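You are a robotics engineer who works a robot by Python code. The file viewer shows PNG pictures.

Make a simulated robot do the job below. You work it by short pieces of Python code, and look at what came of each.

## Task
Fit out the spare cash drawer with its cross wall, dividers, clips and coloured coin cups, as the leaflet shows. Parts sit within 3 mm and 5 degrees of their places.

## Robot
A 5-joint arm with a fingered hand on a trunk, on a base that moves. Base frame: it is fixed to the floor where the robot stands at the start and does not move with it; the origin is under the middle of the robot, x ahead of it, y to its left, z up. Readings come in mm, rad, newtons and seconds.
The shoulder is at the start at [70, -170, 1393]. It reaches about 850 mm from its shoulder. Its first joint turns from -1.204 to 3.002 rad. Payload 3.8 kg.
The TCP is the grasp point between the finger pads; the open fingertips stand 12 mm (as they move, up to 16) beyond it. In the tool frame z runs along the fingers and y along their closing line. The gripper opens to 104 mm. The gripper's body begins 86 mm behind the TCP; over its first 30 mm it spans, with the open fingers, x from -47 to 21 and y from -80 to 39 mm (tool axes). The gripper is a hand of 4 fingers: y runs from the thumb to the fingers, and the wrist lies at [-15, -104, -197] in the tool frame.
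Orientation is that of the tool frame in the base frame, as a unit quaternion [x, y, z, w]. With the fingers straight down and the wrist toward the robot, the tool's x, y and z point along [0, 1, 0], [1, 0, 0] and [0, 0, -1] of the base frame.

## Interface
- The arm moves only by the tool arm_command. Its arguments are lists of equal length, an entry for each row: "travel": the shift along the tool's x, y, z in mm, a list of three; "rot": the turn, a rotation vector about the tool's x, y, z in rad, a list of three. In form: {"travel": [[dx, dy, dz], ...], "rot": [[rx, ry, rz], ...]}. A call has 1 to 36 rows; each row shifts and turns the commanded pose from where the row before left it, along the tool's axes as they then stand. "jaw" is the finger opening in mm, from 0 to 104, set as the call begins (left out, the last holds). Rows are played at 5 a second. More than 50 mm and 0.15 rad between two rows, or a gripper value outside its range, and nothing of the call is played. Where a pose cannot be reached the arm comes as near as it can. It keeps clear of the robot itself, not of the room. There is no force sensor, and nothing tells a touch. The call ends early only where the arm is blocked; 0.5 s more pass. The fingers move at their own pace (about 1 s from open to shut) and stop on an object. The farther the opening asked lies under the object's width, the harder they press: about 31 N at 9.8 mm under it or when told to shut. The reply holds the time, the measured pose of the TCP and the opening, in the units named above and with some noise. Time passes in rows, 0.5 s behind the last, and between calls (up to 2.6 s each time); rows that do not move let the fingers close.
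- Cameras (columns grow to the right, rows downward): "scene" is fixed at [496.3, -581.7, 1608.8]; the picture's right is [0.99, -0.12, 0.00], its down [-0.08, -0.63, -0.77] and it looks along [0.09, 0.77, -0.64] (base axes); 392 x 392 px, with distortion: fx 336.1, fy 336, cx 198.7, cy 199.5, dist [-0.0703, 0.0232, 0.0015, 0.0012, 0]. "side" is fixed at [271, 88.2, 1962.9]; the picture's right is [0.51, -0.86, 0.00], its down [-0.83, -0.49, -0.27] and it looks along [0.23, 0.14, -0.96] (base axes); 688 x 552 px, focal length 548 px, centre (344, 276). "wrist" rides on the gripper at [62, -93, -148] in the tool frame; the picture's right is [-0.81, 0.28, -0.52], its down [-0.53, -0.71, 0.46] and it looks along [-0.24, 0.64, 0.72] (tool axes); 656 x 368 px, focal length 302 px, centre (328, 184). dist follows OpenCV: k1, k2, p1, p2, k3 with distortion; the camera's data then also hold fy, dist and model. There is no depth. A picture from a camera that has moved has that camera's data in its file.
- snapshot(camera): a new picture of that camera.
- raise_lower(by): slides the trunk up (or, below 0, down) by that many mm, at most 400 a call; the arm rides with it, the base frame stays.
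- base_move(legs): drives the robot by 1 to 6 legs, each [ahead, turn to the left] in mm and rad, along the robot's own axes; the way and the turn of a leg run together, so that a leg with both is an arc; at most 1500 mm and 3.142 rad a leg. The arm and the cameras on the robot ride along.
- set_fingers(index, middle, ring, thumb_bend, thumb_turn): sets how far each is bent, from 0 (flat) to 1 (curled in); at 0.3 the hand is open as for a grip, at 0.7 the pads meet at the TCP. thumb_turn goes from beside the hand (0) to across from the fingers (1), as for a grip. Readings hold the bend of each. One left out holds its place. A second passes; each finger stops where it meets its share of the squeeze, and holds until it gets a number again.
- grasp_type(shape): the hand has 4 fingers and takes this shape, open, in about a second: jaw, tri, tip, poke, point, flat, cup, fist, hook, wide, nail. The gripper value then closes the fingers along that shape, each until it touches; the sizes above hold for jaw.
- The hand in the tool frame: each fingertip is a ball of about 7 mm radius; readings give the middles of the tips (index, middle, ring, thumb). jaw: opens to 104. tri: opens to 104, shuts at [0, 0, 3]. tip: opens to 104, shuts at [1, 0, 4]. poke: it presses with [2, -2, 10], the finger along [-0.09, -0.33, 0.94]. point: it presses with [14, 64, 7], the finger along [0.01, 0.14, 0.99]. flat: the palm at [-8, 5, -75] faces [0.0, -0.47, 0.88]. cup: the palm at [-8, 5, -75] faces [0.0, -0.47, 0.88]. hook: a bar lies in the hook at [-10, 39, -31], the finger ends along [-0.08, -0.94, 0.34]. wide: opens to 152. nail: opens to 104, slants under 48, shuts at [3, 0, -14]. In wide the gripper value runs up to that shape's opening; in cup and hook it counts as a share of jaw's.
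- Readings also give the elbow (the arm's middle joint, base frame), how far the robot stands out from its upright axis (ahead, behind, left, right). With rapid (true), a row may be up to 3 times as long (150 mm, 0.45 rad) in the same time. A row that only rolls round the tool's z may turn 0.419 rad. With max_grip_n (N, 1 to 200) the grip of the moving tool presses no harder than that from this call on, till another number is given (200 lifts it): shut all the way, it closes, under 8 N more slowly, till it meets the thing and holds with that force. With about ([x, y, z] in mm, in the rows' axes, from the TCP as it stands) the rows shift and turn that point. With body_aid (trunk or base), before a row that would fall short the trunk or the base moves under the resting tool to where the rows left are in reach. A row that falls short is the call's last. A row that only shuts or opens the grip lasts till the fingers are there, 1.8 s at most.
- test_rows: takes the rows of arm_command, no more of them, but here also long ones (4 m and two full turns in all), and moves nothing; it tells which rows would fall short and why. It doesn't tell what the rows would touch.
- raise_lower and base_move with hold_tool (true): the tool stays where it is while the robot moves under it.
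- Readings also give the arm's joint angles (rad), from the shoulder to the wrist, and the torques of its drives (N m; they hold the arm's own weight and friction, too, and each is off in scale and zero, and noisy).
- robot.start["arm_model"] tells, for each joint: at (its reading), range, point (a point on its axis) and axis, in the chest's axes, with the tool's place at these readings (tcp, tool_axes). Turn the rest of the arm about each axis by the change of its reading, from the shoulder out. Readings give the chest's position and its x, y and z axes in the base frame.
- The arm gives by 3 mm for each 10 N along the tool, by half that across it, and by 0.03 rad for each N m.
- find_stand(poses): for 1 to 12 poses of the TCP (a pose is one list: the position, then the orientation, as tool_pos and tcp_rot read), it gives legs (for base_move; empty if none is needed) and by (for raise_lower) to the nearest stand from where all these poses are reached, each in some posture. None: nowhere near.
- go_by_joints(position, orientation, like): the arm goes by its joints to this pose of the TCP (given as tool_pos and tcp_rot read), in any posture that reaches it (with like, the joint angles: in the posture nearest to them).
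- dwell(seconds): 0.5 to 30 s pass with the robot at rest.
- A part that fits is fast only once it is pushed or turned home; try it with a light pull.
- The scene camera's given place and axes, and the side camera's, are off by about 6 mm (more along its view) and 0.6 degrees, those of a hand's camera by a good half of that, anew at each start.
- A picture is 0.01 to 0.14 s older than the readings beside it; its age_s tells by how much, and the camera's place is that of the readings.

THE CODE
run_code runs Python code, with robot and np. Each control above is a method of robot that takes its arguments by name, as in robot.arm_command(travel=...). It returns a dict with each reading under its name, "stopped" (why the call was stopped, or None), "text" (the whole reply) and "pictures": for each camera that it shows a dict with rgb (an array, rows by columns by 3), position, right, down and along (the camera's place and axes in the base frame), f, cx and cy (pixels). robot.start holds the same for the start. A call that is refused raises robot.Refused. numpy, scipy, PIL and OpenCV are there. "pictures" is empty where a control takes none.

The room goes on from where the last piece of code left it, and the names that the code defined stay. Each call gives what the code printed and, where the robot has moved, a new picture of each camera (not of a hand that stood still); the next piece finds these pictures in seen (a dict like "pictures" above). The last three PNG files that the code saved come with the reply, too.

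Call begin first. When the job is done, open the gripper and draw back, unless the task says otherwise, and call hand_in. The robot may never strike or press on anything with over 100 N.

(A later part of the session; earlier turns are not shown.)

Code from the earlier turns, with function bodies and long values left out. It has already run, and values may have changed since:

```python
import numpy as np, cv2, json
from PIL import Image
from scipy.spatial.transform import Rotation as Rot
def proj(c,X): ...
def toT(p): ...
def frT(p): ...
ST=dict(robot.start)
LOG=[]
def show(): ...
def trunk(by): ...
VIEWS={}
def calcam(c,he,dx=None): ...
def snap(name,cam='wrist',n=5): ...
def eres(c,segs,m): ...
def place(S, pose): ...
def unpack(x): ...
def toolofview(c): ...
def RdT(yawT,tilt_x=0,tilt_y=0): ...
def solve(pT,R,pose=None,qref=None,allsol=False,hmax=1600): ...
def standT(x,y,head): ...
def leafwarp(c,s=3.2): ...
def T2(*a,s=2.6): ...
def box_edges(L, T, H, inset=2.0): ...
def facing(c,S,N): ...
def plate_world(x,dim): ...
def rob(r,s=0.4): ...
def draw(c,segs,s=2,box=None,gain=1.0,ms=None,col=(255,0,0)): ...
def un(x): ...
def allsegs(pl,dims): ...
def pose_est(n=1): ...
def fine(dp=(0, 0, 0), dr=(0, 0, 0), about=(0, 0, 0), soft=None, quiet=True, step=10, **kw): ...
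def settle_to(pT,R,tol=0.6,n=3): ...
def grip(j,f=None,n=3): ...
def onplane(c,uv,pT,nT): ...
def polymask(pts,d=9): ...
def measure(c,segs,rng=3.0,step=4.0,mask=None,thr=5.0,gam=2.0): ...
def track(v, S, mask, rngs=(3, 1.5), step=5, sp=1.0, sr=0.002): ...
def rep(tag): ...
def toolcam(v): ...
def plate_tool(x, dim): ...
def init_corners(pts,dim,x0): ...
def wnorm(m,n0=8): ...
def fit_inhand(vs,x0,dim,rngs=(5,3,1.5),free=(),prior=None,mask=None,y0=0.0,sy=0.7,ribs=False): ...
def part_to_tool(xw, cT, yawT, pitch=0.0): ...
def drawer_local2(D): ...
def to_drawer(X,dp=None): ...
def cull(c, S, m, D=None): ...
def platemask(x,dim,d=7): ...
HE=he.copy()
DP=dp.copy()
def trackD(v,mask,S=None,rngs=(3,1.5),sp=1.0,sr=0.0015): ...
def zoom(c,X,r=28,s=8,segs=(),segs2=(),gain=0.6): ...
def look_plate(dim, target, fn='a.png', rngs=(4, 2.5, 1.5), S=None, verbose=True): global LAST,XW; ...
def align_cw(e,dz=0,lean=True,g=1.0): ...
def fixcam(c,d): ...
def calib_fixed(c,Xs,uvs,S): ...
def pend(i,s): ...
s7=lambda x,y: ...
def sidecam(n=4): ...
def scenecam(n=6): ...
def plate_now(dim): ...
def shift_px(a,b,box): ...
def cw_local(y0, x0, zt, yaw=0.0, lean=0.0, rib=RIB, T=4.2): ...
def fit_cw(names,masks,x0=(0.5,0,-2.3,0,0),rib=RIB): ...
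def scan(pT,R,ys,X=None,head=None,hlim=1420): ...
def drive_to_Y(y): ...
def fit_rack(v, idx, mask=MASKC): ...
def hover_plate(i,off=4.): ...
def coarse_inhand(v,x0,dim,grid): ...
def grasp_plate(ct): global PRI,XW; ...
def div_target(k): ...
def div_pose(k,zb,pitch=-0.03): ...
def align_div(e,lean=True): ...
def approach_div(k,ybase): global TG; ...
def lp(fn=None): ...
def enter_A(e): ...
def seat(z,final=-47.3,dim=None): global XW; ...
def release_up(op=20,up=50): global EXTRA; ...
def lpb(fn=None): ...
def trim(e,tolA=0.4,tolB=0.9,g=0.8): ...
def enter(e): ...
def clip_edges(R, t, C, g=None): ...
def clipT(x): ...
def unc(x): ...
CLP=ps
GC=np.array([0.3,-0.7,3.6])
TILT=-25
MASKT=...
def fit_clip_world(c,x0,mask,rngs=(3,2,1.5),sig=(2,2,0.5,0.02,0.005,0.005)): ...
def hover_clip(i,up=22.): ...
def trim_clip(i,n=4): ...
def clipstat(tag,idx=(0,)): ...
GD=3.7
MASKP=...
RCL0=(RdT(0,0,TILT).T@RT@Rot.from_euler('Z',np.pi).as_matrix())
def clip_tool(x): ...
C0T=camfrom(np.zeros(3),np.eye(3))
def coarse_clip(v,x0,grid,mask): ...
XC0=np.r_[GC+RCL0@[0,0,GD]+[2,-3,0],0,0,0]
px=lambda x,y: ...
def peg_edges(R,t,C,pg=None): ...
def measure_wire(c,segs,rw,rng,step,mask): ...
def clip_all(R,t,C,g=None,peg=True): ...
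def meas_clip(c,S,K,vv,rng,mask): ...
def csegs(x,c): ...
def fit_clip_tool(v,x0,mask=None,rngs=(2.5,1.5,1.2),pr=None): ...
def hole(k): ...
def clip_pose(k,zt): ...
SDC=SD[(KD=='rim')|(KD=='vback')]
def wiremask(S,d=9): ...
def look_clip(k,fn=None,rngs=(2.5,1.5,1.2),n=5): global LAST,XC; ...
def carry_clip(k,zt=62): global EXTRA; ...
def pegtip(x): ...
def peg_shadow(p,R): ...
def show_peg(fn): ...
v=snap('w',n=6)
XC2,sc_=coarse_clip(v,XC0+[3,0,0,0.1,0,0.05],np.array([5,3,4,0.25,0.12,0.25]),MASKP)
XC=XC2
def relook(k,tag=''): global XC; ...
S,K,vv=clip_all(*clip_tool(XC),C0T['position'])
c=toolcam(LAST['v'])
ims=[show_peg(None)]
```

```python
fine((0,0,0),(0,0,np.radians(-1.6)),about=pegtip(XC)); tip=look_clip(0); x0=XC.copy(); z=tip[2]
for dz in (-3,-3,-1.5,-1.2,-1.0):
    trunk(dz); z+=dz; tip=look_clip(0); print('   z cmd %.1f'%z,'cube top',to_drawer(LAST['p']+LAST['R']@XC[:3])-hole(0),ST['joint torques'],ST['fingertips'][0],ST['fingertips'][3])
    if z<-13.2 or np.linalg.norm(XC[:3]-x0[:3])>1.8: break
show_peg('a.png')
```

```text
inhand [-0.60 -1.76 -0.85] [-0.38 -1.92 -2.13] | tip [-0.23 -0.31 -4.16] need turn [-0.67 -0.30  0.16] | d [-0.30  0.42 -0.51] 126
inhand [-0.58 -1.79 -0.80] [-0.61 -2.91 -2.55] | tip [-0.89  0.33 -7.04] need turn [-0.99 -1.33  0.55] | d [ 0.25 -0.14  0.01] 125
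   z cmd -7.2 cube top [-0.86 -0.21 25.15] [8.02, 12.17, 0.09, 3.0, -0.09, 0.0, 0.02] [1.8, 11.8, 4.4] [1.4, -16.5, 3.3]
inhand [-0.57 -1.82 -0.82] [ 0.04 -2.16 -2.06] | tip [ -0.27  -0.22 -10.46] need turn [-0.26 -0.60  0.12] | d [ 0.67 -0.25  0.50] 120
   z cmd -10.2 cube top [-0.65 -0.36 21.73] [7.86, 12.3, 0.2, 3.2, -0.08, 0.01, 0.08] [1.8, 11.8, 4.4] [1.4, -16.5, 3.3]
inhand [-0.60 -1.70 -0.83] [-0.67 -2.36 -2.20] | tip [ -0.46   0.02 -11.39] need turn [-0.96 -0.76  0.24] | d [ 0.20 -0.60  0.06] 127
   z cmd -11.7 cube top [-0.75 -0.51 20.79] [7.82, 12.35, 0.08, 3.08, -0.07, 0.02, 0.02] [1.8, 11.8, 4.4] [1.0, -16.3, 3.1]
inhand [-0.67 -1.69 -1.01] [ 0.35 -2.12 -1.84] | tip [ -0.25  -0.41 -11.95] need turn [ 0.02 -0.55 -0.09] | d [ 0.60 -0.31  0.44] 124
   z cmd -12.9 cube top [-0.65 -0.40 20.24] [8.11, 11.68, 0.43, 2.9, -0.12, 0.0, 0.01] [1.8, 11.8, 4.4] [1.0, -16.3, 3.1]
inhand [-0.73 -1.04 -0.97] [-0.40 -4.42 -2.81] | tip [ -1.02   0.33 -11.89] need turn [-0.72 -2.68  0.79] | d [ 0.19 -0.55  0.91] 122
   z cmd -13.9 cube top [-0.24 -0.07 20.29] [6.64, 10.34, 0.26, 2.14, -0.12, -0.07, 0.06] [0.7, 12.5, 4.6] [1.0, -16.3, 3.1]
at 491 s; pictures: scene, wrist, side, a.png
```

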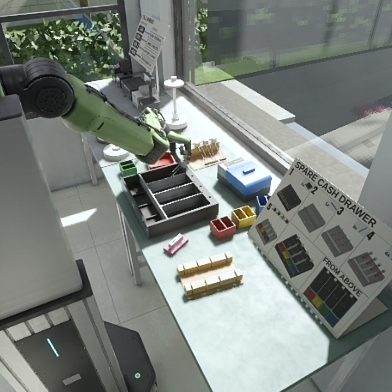

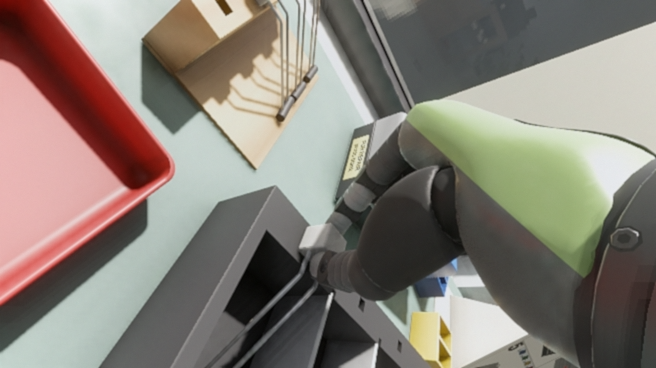

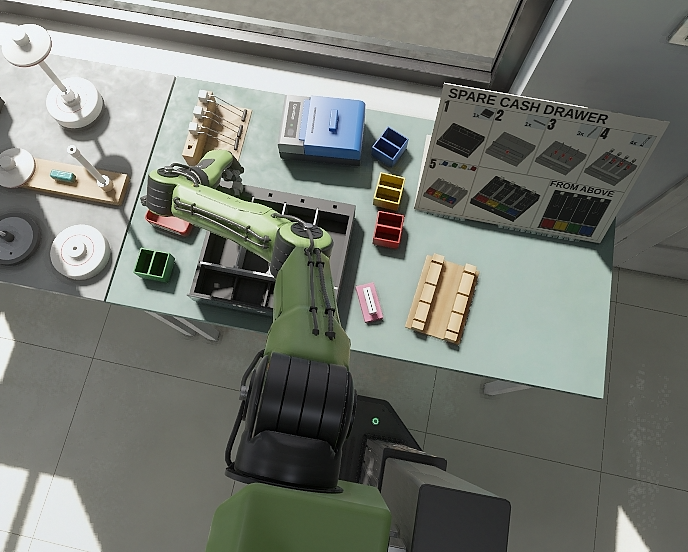

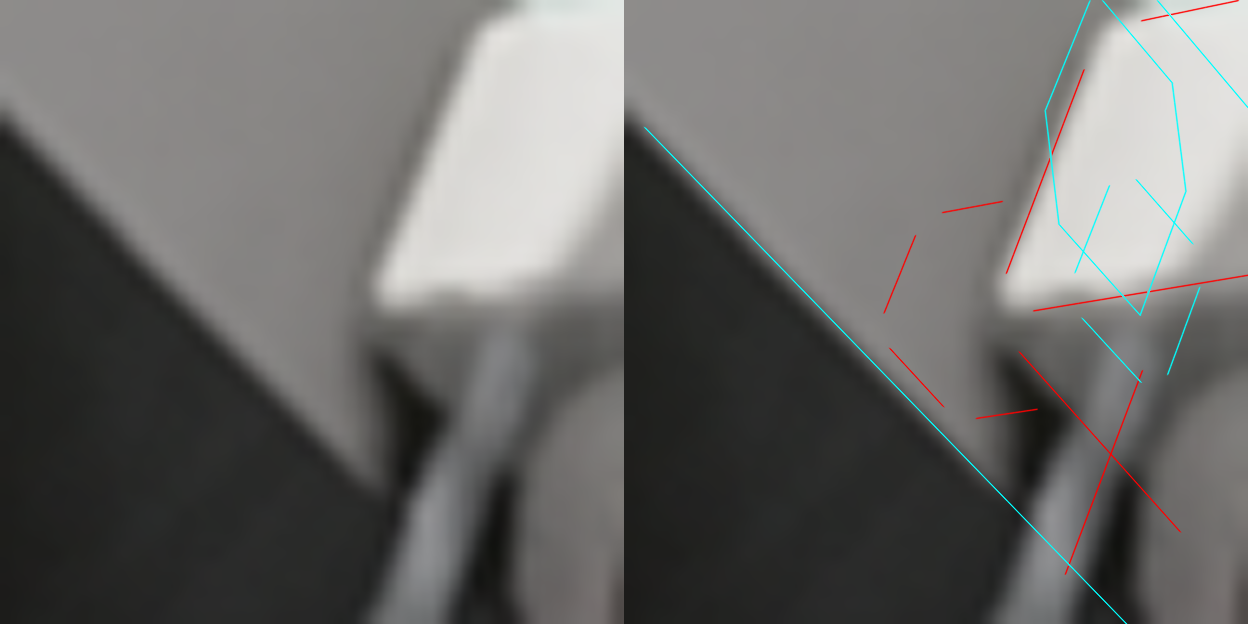

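```python
print(ST.keys())
print(show())
```

```text
dict_keys(['stopped', 'text', 't', 'tool_pos', 'tcp_rot', 'opening', 'shape', 'bend', 'fingertips', 'joint angles', 'joint torques', 'elbow', 'trunk travel left (down, up)', 'robot x, y, heading', 'stands out', 'chest position', 'chest axes'])
tcpT [ 732.24  306.65  876.10] yawT 1.67 zaxis [  40 -418 -907] open 11.1 chestT [ 130.06  -29.78 1350.50] headT 90.16 q [0.143, 0.766, 1.218, -1.648, 1.178]
None
at 491 s; pictures: none, as the robot has not moved
```

```python
trunk(1.2); grip(27,None,n=5); v=snap('rel0',n=2); c=calcam(v,HE)
for d in (5,10,20): trunk(d)
EXTRA=[]
trunk(30); show()
v=snap('rel1',n=3); c2=calcam(v,HE)
Image.fromarray(np.vstack([draw(c,[],2,(0,0,656,368)),draw(c2,[],2,(0,0,656,368))])).save('a.png')
```

```text
opening 27.4 [[0.3, 21.1, 4.1], [-8.8, -4.6, -47.8], [-25.1, -7.0, -55.4], [-0.7, -24.2, 3.8]]
tcpT [ 733.55  304.69  941.20] yawT 1.53 zaxis [  36 -416 -909] open 26.4 chestT [ 130.68  -30.11 1415.90] headT 90.16 q [0.14, 0.766, 1.22, -1.648, 1.18]
at 497 s; pictures: scene, wrist, side, a.png
```

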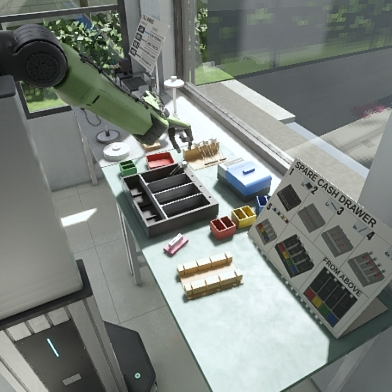

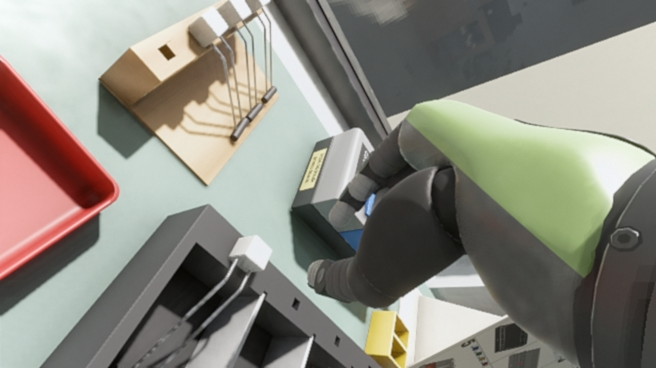

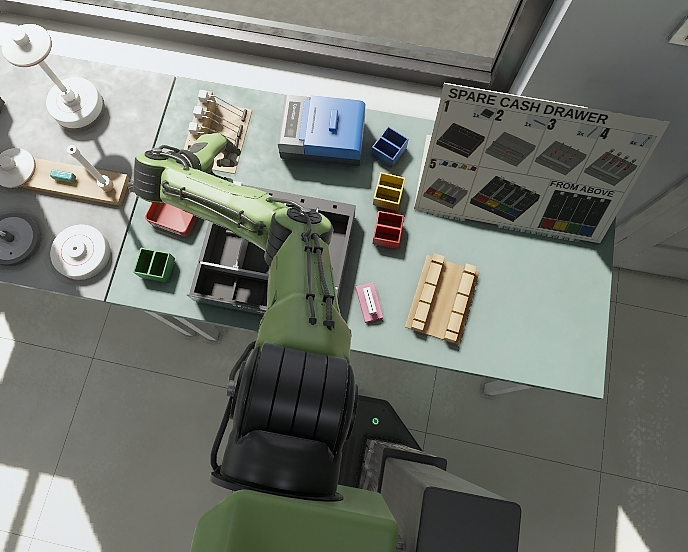

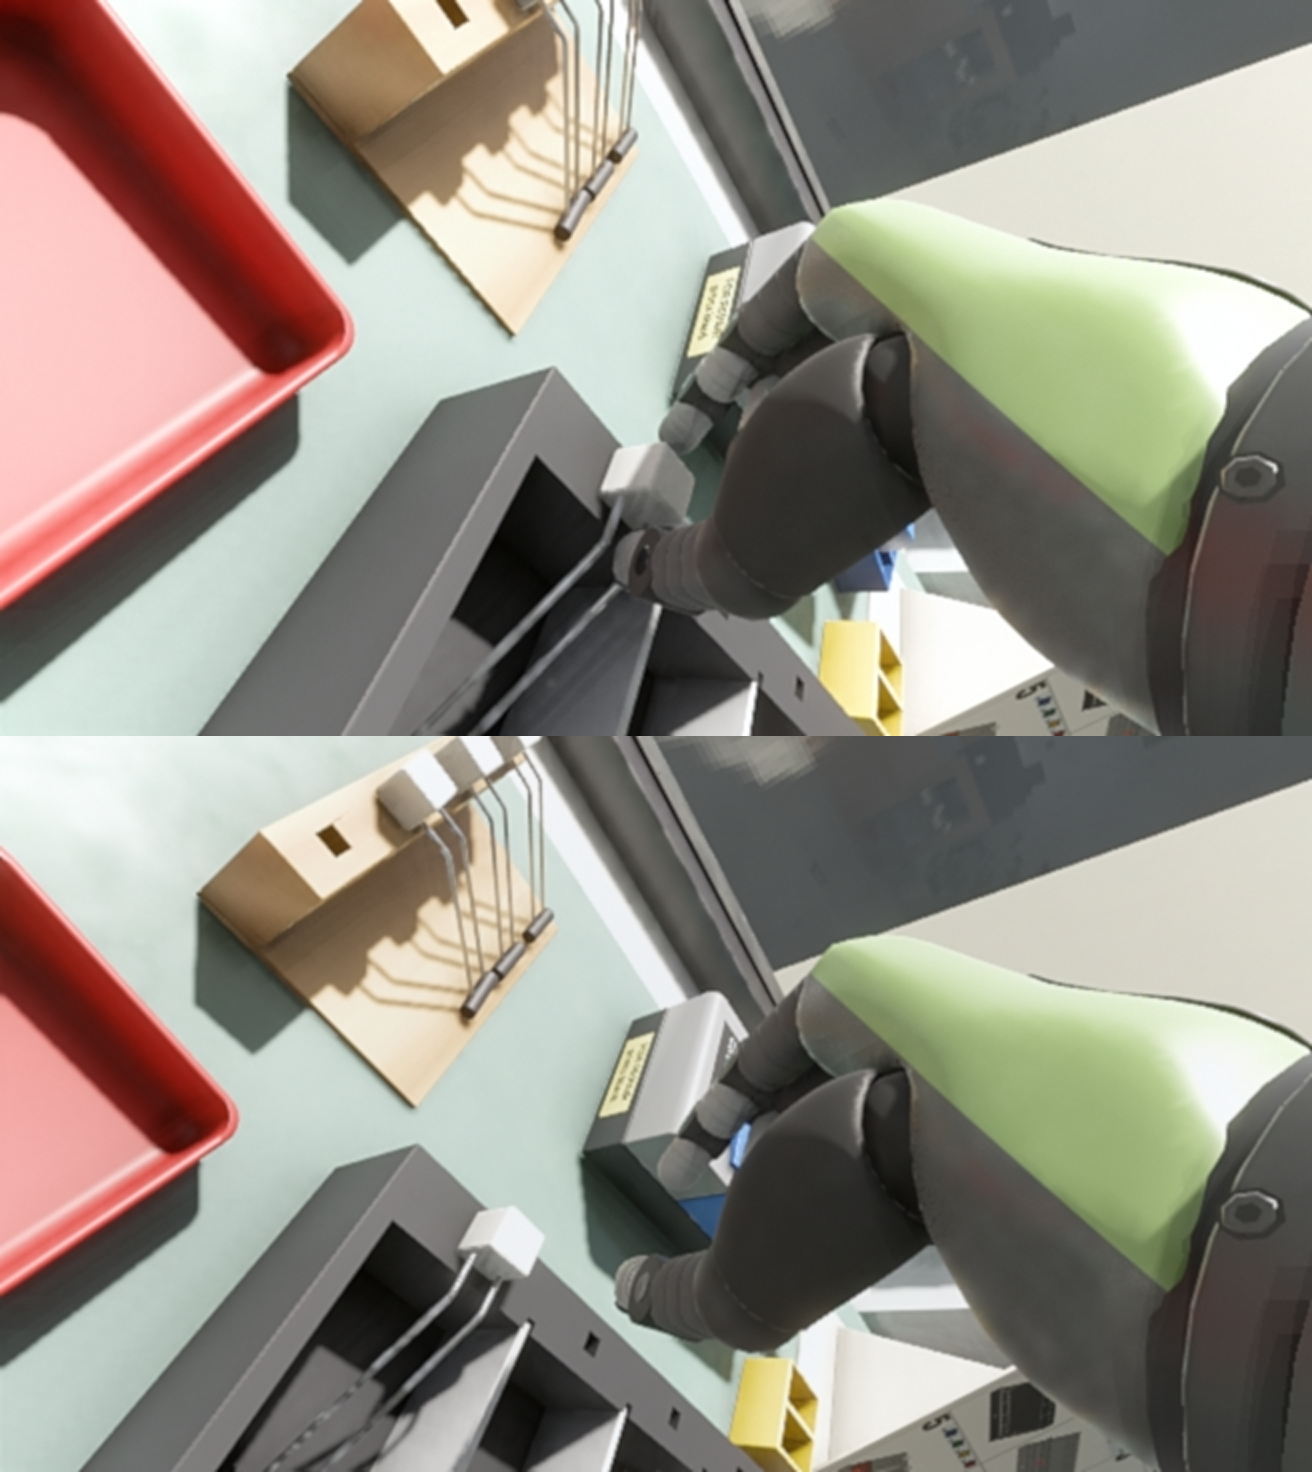

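```python
def check_clip(k,v=None,fn='a.png'):
    v=v or snap('chk',n=4)
    x0=np.r_[toT(place(hole(k)+[0.7,0,20.2],DP)),np.pi+DP[3],0,0]
    c=calcam(v,HE); Sa,Ka,_=clip_all(*clipT(x0),c['position'],peg=False)
    mask=MASKT|polymask(cv2.convexHull(proj(c,Sa[Ka=='cube'].reshape(-1,3)).astype(np.int32))[:,0],4)
    p,R,c,m,d=trackD(v,mask,SDC)
    x=fit_clip_world(c,x0,MASKT,rngs=(3,2,1.5,1.2),sig=(2,2,2,0.08,0.05,0.05))
    print('clip',k,'rel hole',to_drawer(frT(x[:3]))-hole(k),'ang',np.degrees(x[3:]-x0[3:]),'d',d[:3])
    S,K,vv=clip_edges(*clipT(x),c['position'])
    if fn:
        a,b=zoom(c,frT(x[:3]-[20,0,20]),r=60,s=6,segs=S[vv],segs2=SDC,gain=0.8); Image.fromarray(np.hstack([a,b])).save(fn)
    return x
check_clip(0,VIEWS['rel1'])
c=calcam(VIEWS['rel1'],HE)
for i in (1,2,3):
    x=fit_clip_world(c,CLP[i]+[-1.3,-2,0,0,0,0],MASKT); print(i,x[:3],np.degrees(x[3:]))
R=RdT(88.3,0,TILT)
for i in (1,2,3):
    print(i); scan(CLP[i][:3]+[0,0,-GD]-toT(R@GC),R,[-30,0,25,50,75])
```

```text
clip 0 rel hole [  0.19   0.31  19.78] ang [ 0.84 -0.62  1.58] d [-0.21 -0.20  0.21]
1 [ 856.75  436.27  871.48] [-88.35   0.03   0.09]
2 [ 896.94  431.81  871.53] [-93.19   0.09  -0.08]
3 [ 938.19  431.28  871.56] [-91.81  -0.27  -0.02]
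1
  Y -30 h 1174 [-1.04, 1.95, 0.99, 0.19, 1.73] m 0.11 [-3.90  4.80  4.50]
  Y 0 h 1199 [-1.0, 1.86, 1.06, 0.13, 1.63] m 0.15 [-4.90  5.50  6.10]
  Y 25 h 1219 [-0.97, 1.78, 1.1, 0.1, 1.55] m 0.18 [-6.60  6.90  8.40]
  Y 50 h 1239 [-0.94, 1.7, 1.13, 0.07, 1.46] m 0.21 [-10.50  10.70  13.80]
  Y 75 h 1259 [-0.93, 1.63, 1.14, 0.06, 1.4] m 0.22 [-20.70  23.40  32.10]
2
  Y -30 h 1114 [-1.05, 1.97, 0.72, 0.45, 1.76] m 0.10 [-5.50  8.30  4.00]
  Y 0 h 1150 [-1.01, 1.89, 0.83, 0.36, 1.66] m 0.14 [-5.90  8.60  5.50]
  Y 25 h 1176 [-0.98, 1.81, 0.89, 0.31, 1.58] m 0.17 [-7.00 10.00  7.40]
  Y 50 h 1199 [-0.95, 1.74, 0.93, 0.27, 1.5] m 0.20 [-9.60 13.50 11.00]
  Y 75 h 1221 [-0.93, 1.67, 0.95, 0.25, 1.43] m 0.23 [-16.20  23.50  20.30]
3
  Y 25 h 1091 [-1.01, 1.88, 0.56, 0.63, 1.65] m 0.14 [-9.40 18.30  5.10]
  Y 50 h 1129 [-0.98, 1.8, 0.65, 0.54, 1.57] m 0.18 [-9.90 19.30  7.70]
  Y 75 h 1158 [-0.95, 1.73, 0.71, 0.5, 1.49] m 0.20 [-12.50  25.00  12.00]
at 497 s; pictures: a.png
```

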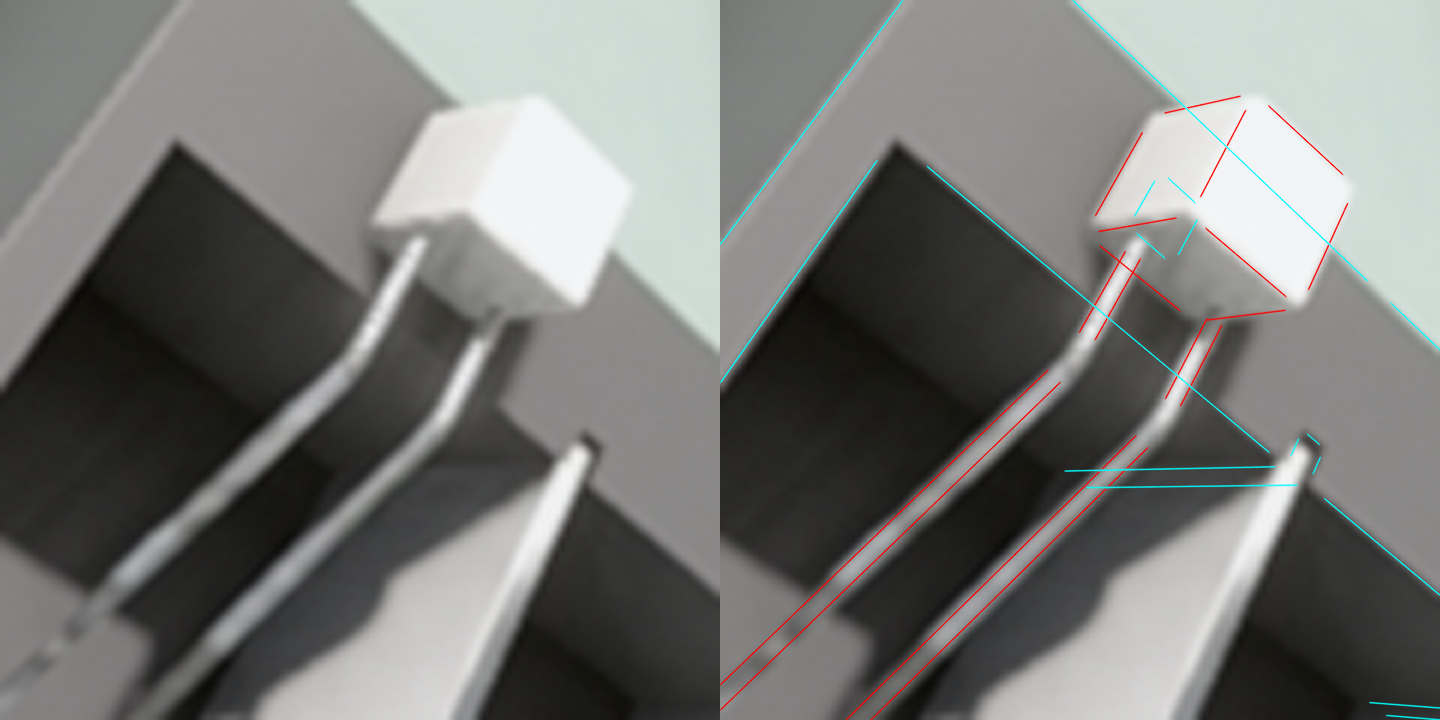

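```python
for i,dd_ in ((1,(-1.3,-2)),(2,(-1.6,-2.3)),(3,(-1.5,-2.5))): CLP[i,:2]+=dd_
trunk(20)
drive_to_Y(5); show()
dp,xc=hover_clip(1); print(dp)
```

```text
tcpT [ 733.17  342.82  960.90] yawT 1.58 zaxis [  39 -421 -906] open 26.4 chestT [  131.57     9.15  1433.30] headT 90.16 q [0.141, 0.768, 1.223, -1.653, 1.178]
tcpT [ 852.19  428.90  894.00] yawT 88.06 zaxis [ 423  -13 -906] open 26.4 chestT [  130.78     5.82  1233.60] headT 90.15 q [-0.984, 1.82, 1.093, 0.101, 1.595]
clip [ 855.69  436.38  871.69] [-89.04  -0.11   0.05] err [  1.96   8.13 -21.52] [-2.08 -1.65 50.07]
clip [ 855.34  436.18  871.64] [-90.19  -0.05   0.00] err [ -0.42   0.39 -22.94] [ -1.05   1.21 -25.00]
clip [ 855.56  433.38  871.36] [-91.05   0.00  -0.04] err [ -0.62  -3.38 -21.16] [ -1.59  -1.08 -14.99]
clip [ 855.95  433.49  871.48] [-90.99  -0.02  -0.04] err [  0.85  -0.16 -21.38] [-2.84 -0.01 -1.47]
[  0.85  -0.16 -21.38]
at 511 s; pictures: scene, wrist, side, a.png
```

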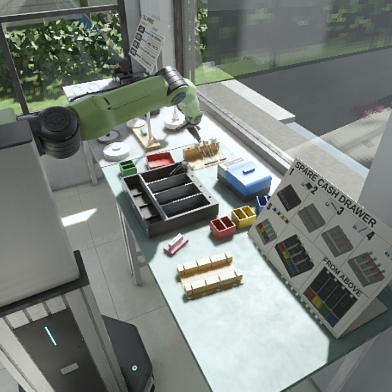

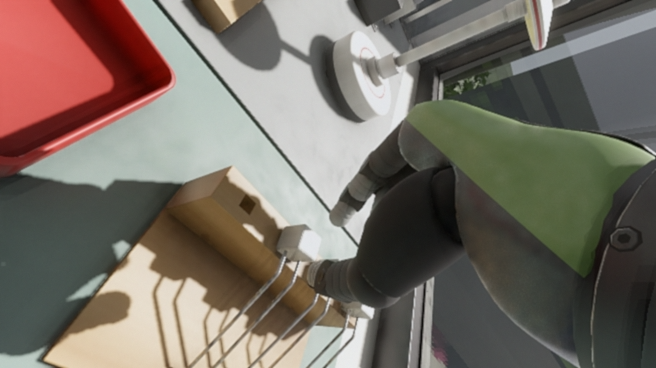

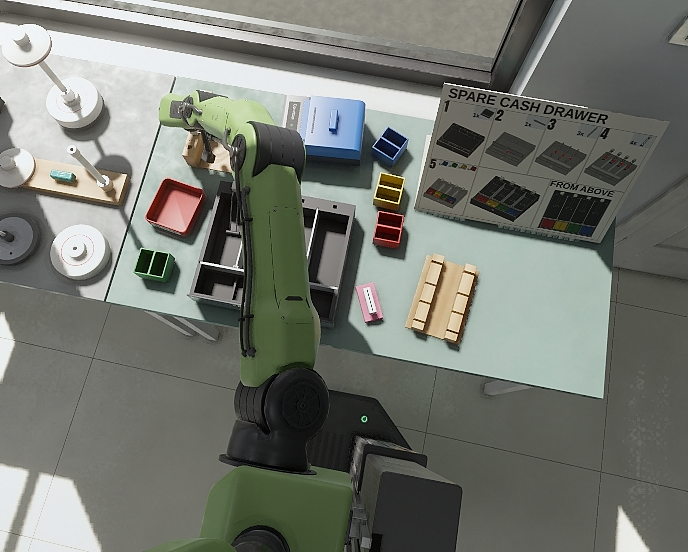

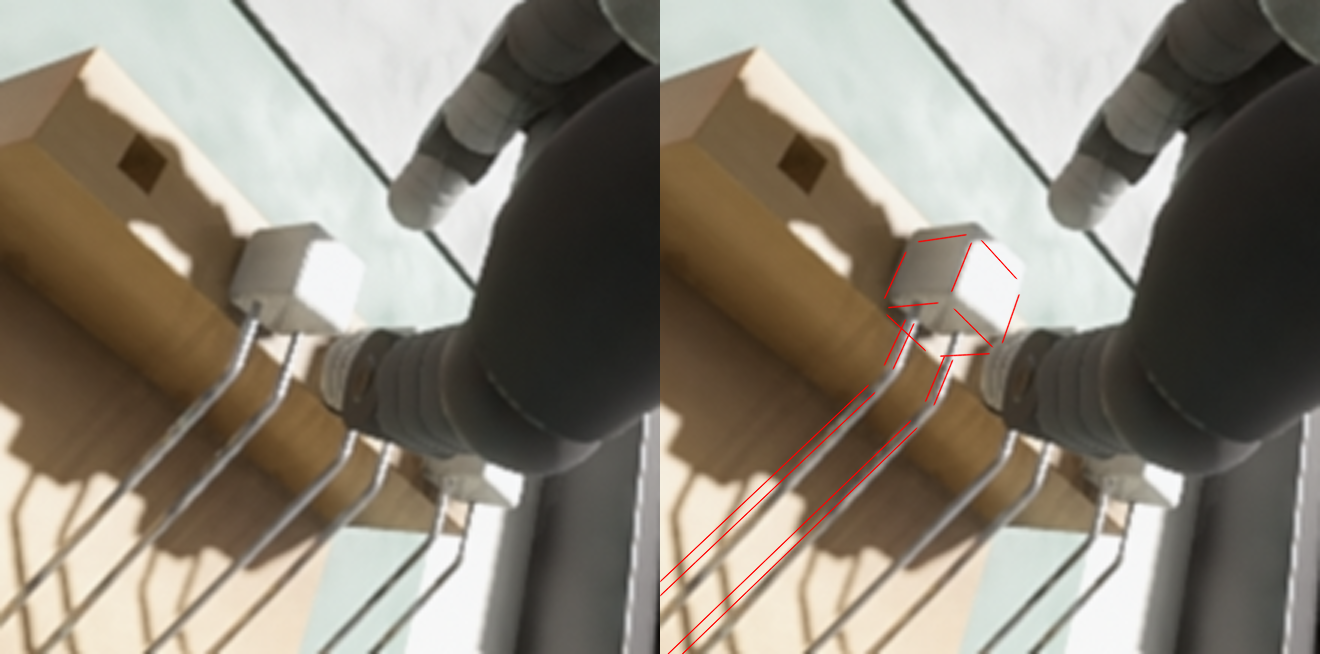

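```python
def coarse_world(c,x0,grid,mask):
    g=cv2.GaussianBlur(np.asarray(c['rgb'],np.float32),(0,0),0.8); gx=cv2.Sobel(g,cv2.CV_32F,1,0)/8; gy=cv2.Sobel(g,cv2.CV_32F,0,1)/8
    R0_,t0=clipT(x0); S,K,vv=clip_edges(R0_,t0,c['position']); S=(S[vv]-t0)@R0_; K=K[vv]; X0=[];D0=[]
    for (A,B_),k in zip(S,K):
        n=12 if k=='w2' else 6
        for t in (np.arange(n)+.5)/n: X0.append(A+t*(B_-A)); D0.append((B_-A)/np.linalg.norm(B_-A))
    X0=np.array(X0);D0=np.array(D0)
    def score(x):
        R,t=clipT(x); X=X0@R.T+t; uv=proj(c,X); d=proj(c,X+D0@R.T)-uv; d/=np.linalg.norm(d,axis=1)[:,None]
        ok=(uv[:,0]>2)&(uv[:,0]<653)&(uv[:,1]>2)&(uv[:,1]<365); u=np.clip(uv[:,0],0,655).astype(int); w=np.clip(uv[:,1],0,367).astype(int)
        s=np.abs(-gx[w,u]*d[:,1,None]+gy[w,u]*d[:,0,None]).max(-1)-0.7*np.abs(gx[w,u]*d[:,0,None]+gy[w,u]*d[:,1,None]).max(-1); ok&=mask[w,u]==0
        return np.sqrt(np.clip(s[ok],0,25)).sum()/max(ok.sum(),60)
    rs=np.random.RandomState(0); pop=x0+rs.uniform(-1,1,(1200,6))*grid; sc_=np.array([score(x) for x in pop])
    for f in (0.2,0.08):
        el=pop[np.argsort(-sc_)[:20]]; pop=np.r_[el,np.repeat(el,20,0)+rs.randn(400,6)*grid*f]; sc_=np.array([score(x) for x in pop])
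    return pop[np.argmax(sc_)],sc_.max()
def trim_clip(i,n=4,grid=(5,5,0.5,0.06,0.01,0.01)):
    for it in range(n):
        v=snap('g',n=3); c=calcam(v,HE); p,R=toolofview(v); x,s_=coarse_world(c,CLP[i],np.array(grid),MASKT); x[2]=CLP[i][2]; x[4:]=0
        x=fit_clip_world(c,x,MASKT,rngs=(2,1.5,1.2),sig=(2,2,0.7,0.03,0.01,0.01))
        dp=x[:3]-[0,0,GD]-toT(p+R@GC); dr=toT(Rot.from_matrix(RdT(np.degrees(x[3])+180,0,TILT)@R.T).as_rotvec())
        print('clip',x[:3],np.degrees(x[3:]),'%.2f'%s_,'err',dp,1000*dr)
        if np.abs(dp[:2]).max()<0.5 and np.abs(dr).max()<0.015 or it==n-1: break
        fine((dp[0],dp[1],0),dr*(np.abs(dr).max()>0.012),about=GC)
    S,K,vv=clip_edges(*clipT(x),c['position']); Image.fromarray(np.hstack([draw(c,[],3,(200,150,420,368)),draw(c,S[vv],3,(200,150,420,368))])).save('a.png')
    return dp,x
dp,xc=trim_clip(1,1)
```

```text
clip [ 856.30  437.39  871.30] [-85.13   0.29  -0.21] 3.54 err [  1.21   3.74 -21.56] [ -2.84  -0.15 100.72]
at 511 s; pictures: a.png
```

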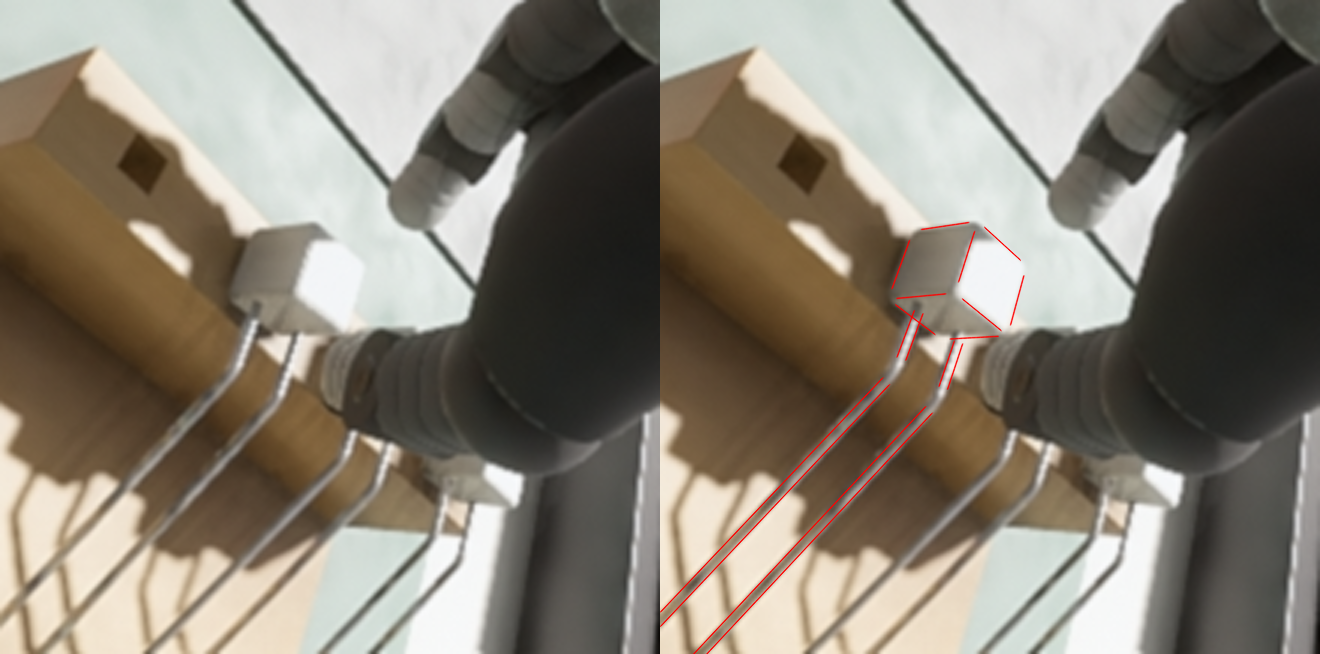

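```python
c=calcam(VIEWS['g'],HE); segs=[]
for i in (1,2,3):
    x,s_=coarse_world(c,CLP[i],np.array((5,5,0.5,0.15,0.01,0.01)),MASKT); x=fit_clip_world(c,x,MASKT,rngs=(2,1.5,1.2),sig=(2,2,0.7,0.03,0.01,0.01)); print(i,x[:3],np.degrees(x[3:]),s_)
    S,K,vv=clip_edges(*clipT(x),c['position']); segs+=list(S[vv])
Image.fromarray(draw(c,segs,4,(120,160,420,368))).save('b.png')
c=calcam(VIEWS['rel1'],HE); segs=[]
for i in (1,2,3):
    x,s_=coarse_world(c,CLP[i],np.array((5,5,0.5,0.15,0.01,0.01)),MASKT); x=fit_clip_world(c,x,MASKT,rngs=(2,1.5,1.2),sig=(2,2,0.7,0.03,0.01,0.01)); print(i,x[:3],np.degrees(x[3:]),s_)
    S,K,vv=clip_edges(*clipT(x),c['position']); segs+=list(S[vv])
Image.fromarray(np.hstack([draw(c,[],5,(170,0,300,160)),draw(c,segs,5,(170,0,300,160))])).save('c.png')
```

```text
1 [ 856.31  437.39  871.26] [-84.65   0.60  -0.39] 3.81809367332974
2 [ 899.15  433.74  871.15] [-94.50  -0.06   0.27] 3.2608791734277327
3 [ 938.18  436.50  871.94] [-89.16   0.38  -0.47] 4.079434792889723
1 [ 855.78  436.40  871.83] [-85.24   0.26  -0.08] 3.9307980443093555
2 [ 896.27  436.11  871.59] [-89.13   0.25  -0.06] 3.7031814904211284
3 [ 938.21  436.07  871.59] [-89.25   0.09  -0.01] 3.8913276536078074
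at 511 s; pictures: b.png, c.png
```

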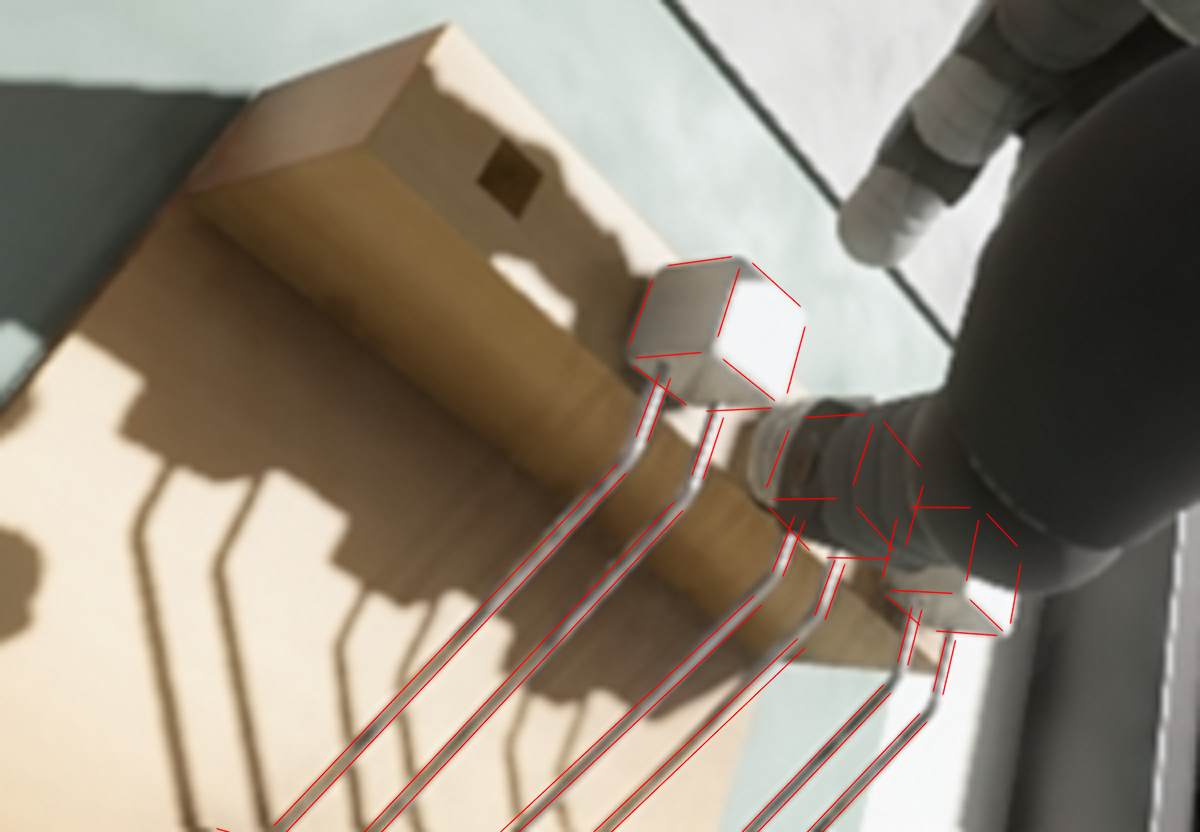

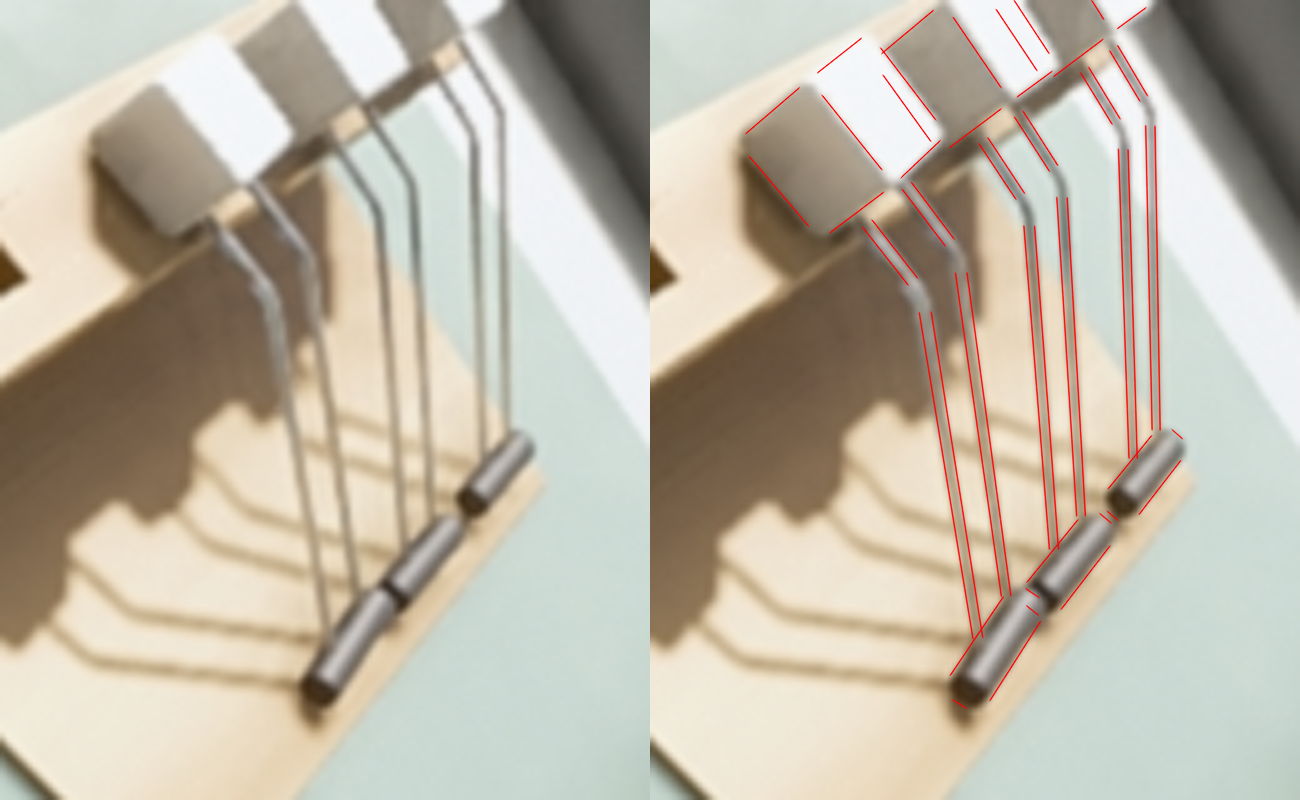

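```python
CLP[1]=[856.1,437.0,871.5,np.radians(-85.2),0,0]; CLP[2]=[896.6,436.4,871.5,np.radians(-89.2),0,0]; CLP[3]=[938.2,436.3,871.5,np.radians(-89.2),0,0]
dp,xc=trim_clip(1,3,grid=(3,3,0.5,0.04,0.01,0.01)); trunk(dp[2]+10); dp,xc=trim_clip(1,3,grid=(3,3,0.5,0.04,0.01,0.01)); show()
```

```text
clip [ 856.18  437.28  871.43] [-84.98   0.39  -0.26] 3.81 err [  1.08   3.63 -21.43] [ -2.84  -0.16 103.43]
clip [ 855.70  436.91  871.46] [-84.82   0.45  -0.25] 3.83 err [ -0.00   0.99 -23.16] [ 3.10  3.54  5.80]
clip [ 855.25  437.14  871.40] [-84.97   0.39  -0.17] 3.84 err [ -0.31  -0.65 -22.21] [ 3.02  3.44  3.87]
clip [ 855.52  436.67  871.77] [-85.36   0.17  -0.17] 3.78 err [-0.66 -0.66 -9.39] [ 3.14  1.26 -2.79]
clip [ 855.62  436.38  871.65] [-85.26   0.21  -0.20] 3.80 err [-0.42  0.07 -9.03] [ 2.56  2.61 -2.21]
tcpT [ 854.72  437.03  881.10] yawT 94.81 zaxis [ 424   32 -905] open 26.4 chestT [  131.54     3.52  1202.60] headT 90.15 q [-0.932, 1.808, 1.042, 0.227, 1.478]
at 517 s; pictures: scene, wrist, side, a.png
```

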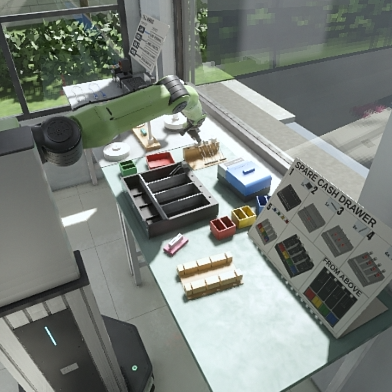

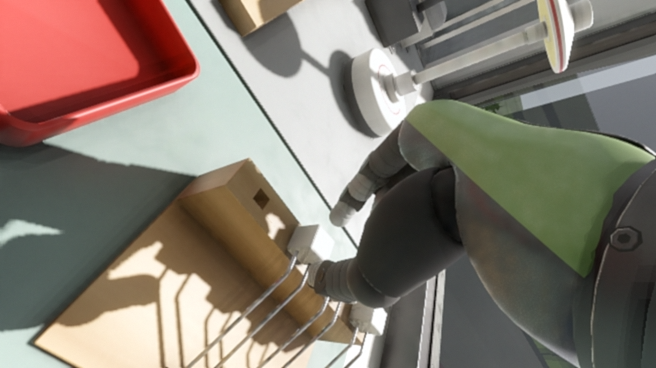

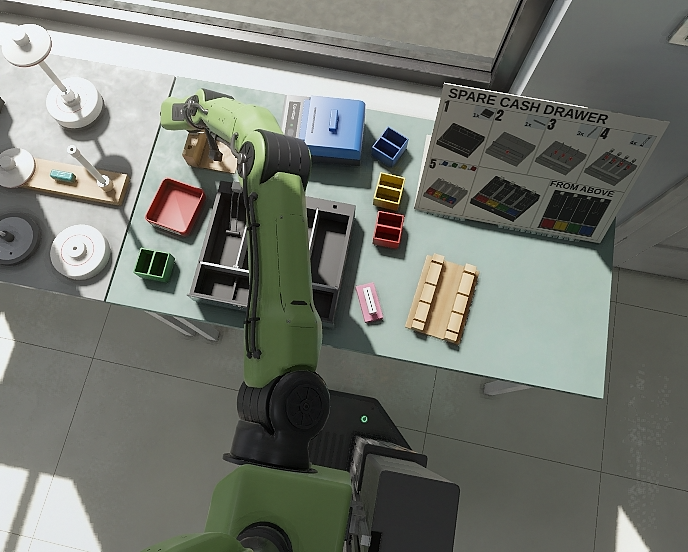

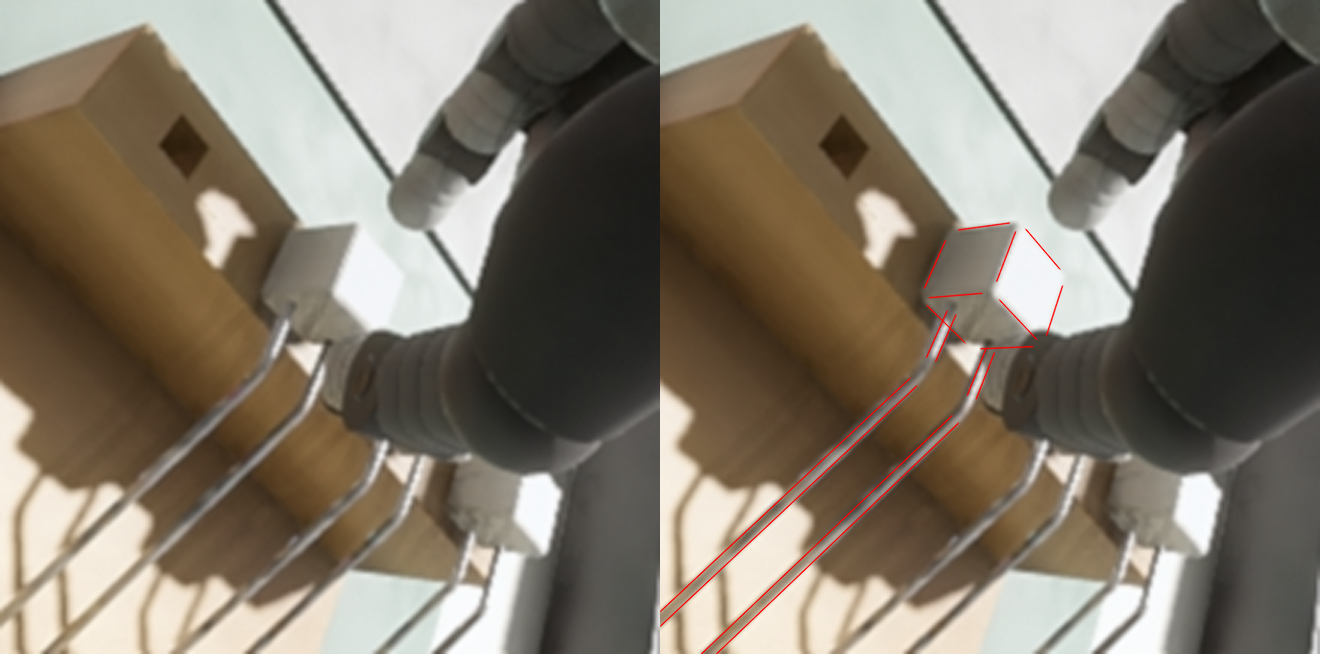

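```python
CLP[1]=np.r_[xc[:4],0,0]
trunk(dp[2]); im1=clipstat('down',(1,)); grip(0,7,n=6); im2=clipstat('shut',(1,)); Image.fromarray(np.vstack([im1,im2])).save('a.png')
```

```text
down 1 [ 855.56  436.83  872.11] [-85.18  -0.15  -0.69] gc rel [ 0.03 -0.42 -2.29]
    [0.3, 21.1, 4.1] [-0.9, -21.5, 2.9] [7.02, 10.35, 0.48, -3.7, -0.16, -0.37, -0.01]
opening 16.1 [[1.3, 12.3, 3.9], [-10.0, -2.7, -55.3], [-24.8, -4.9, -64.5], [0.6, -15.0, 2.1]]
shut 1 [ 855.47  437.40  872.31] [-85.57  -1.44  -0.18] gc rel [ 0.22 -0.97 -3.00]
    [1.3, 12.3, 3.9] [0.6, -15.0, 2.1] [7.41, 10.48, 0.16, -4.01, -0.15, -0.24, 0.04]
at 519 s; pictures: scene, wrist, side, a.png
```

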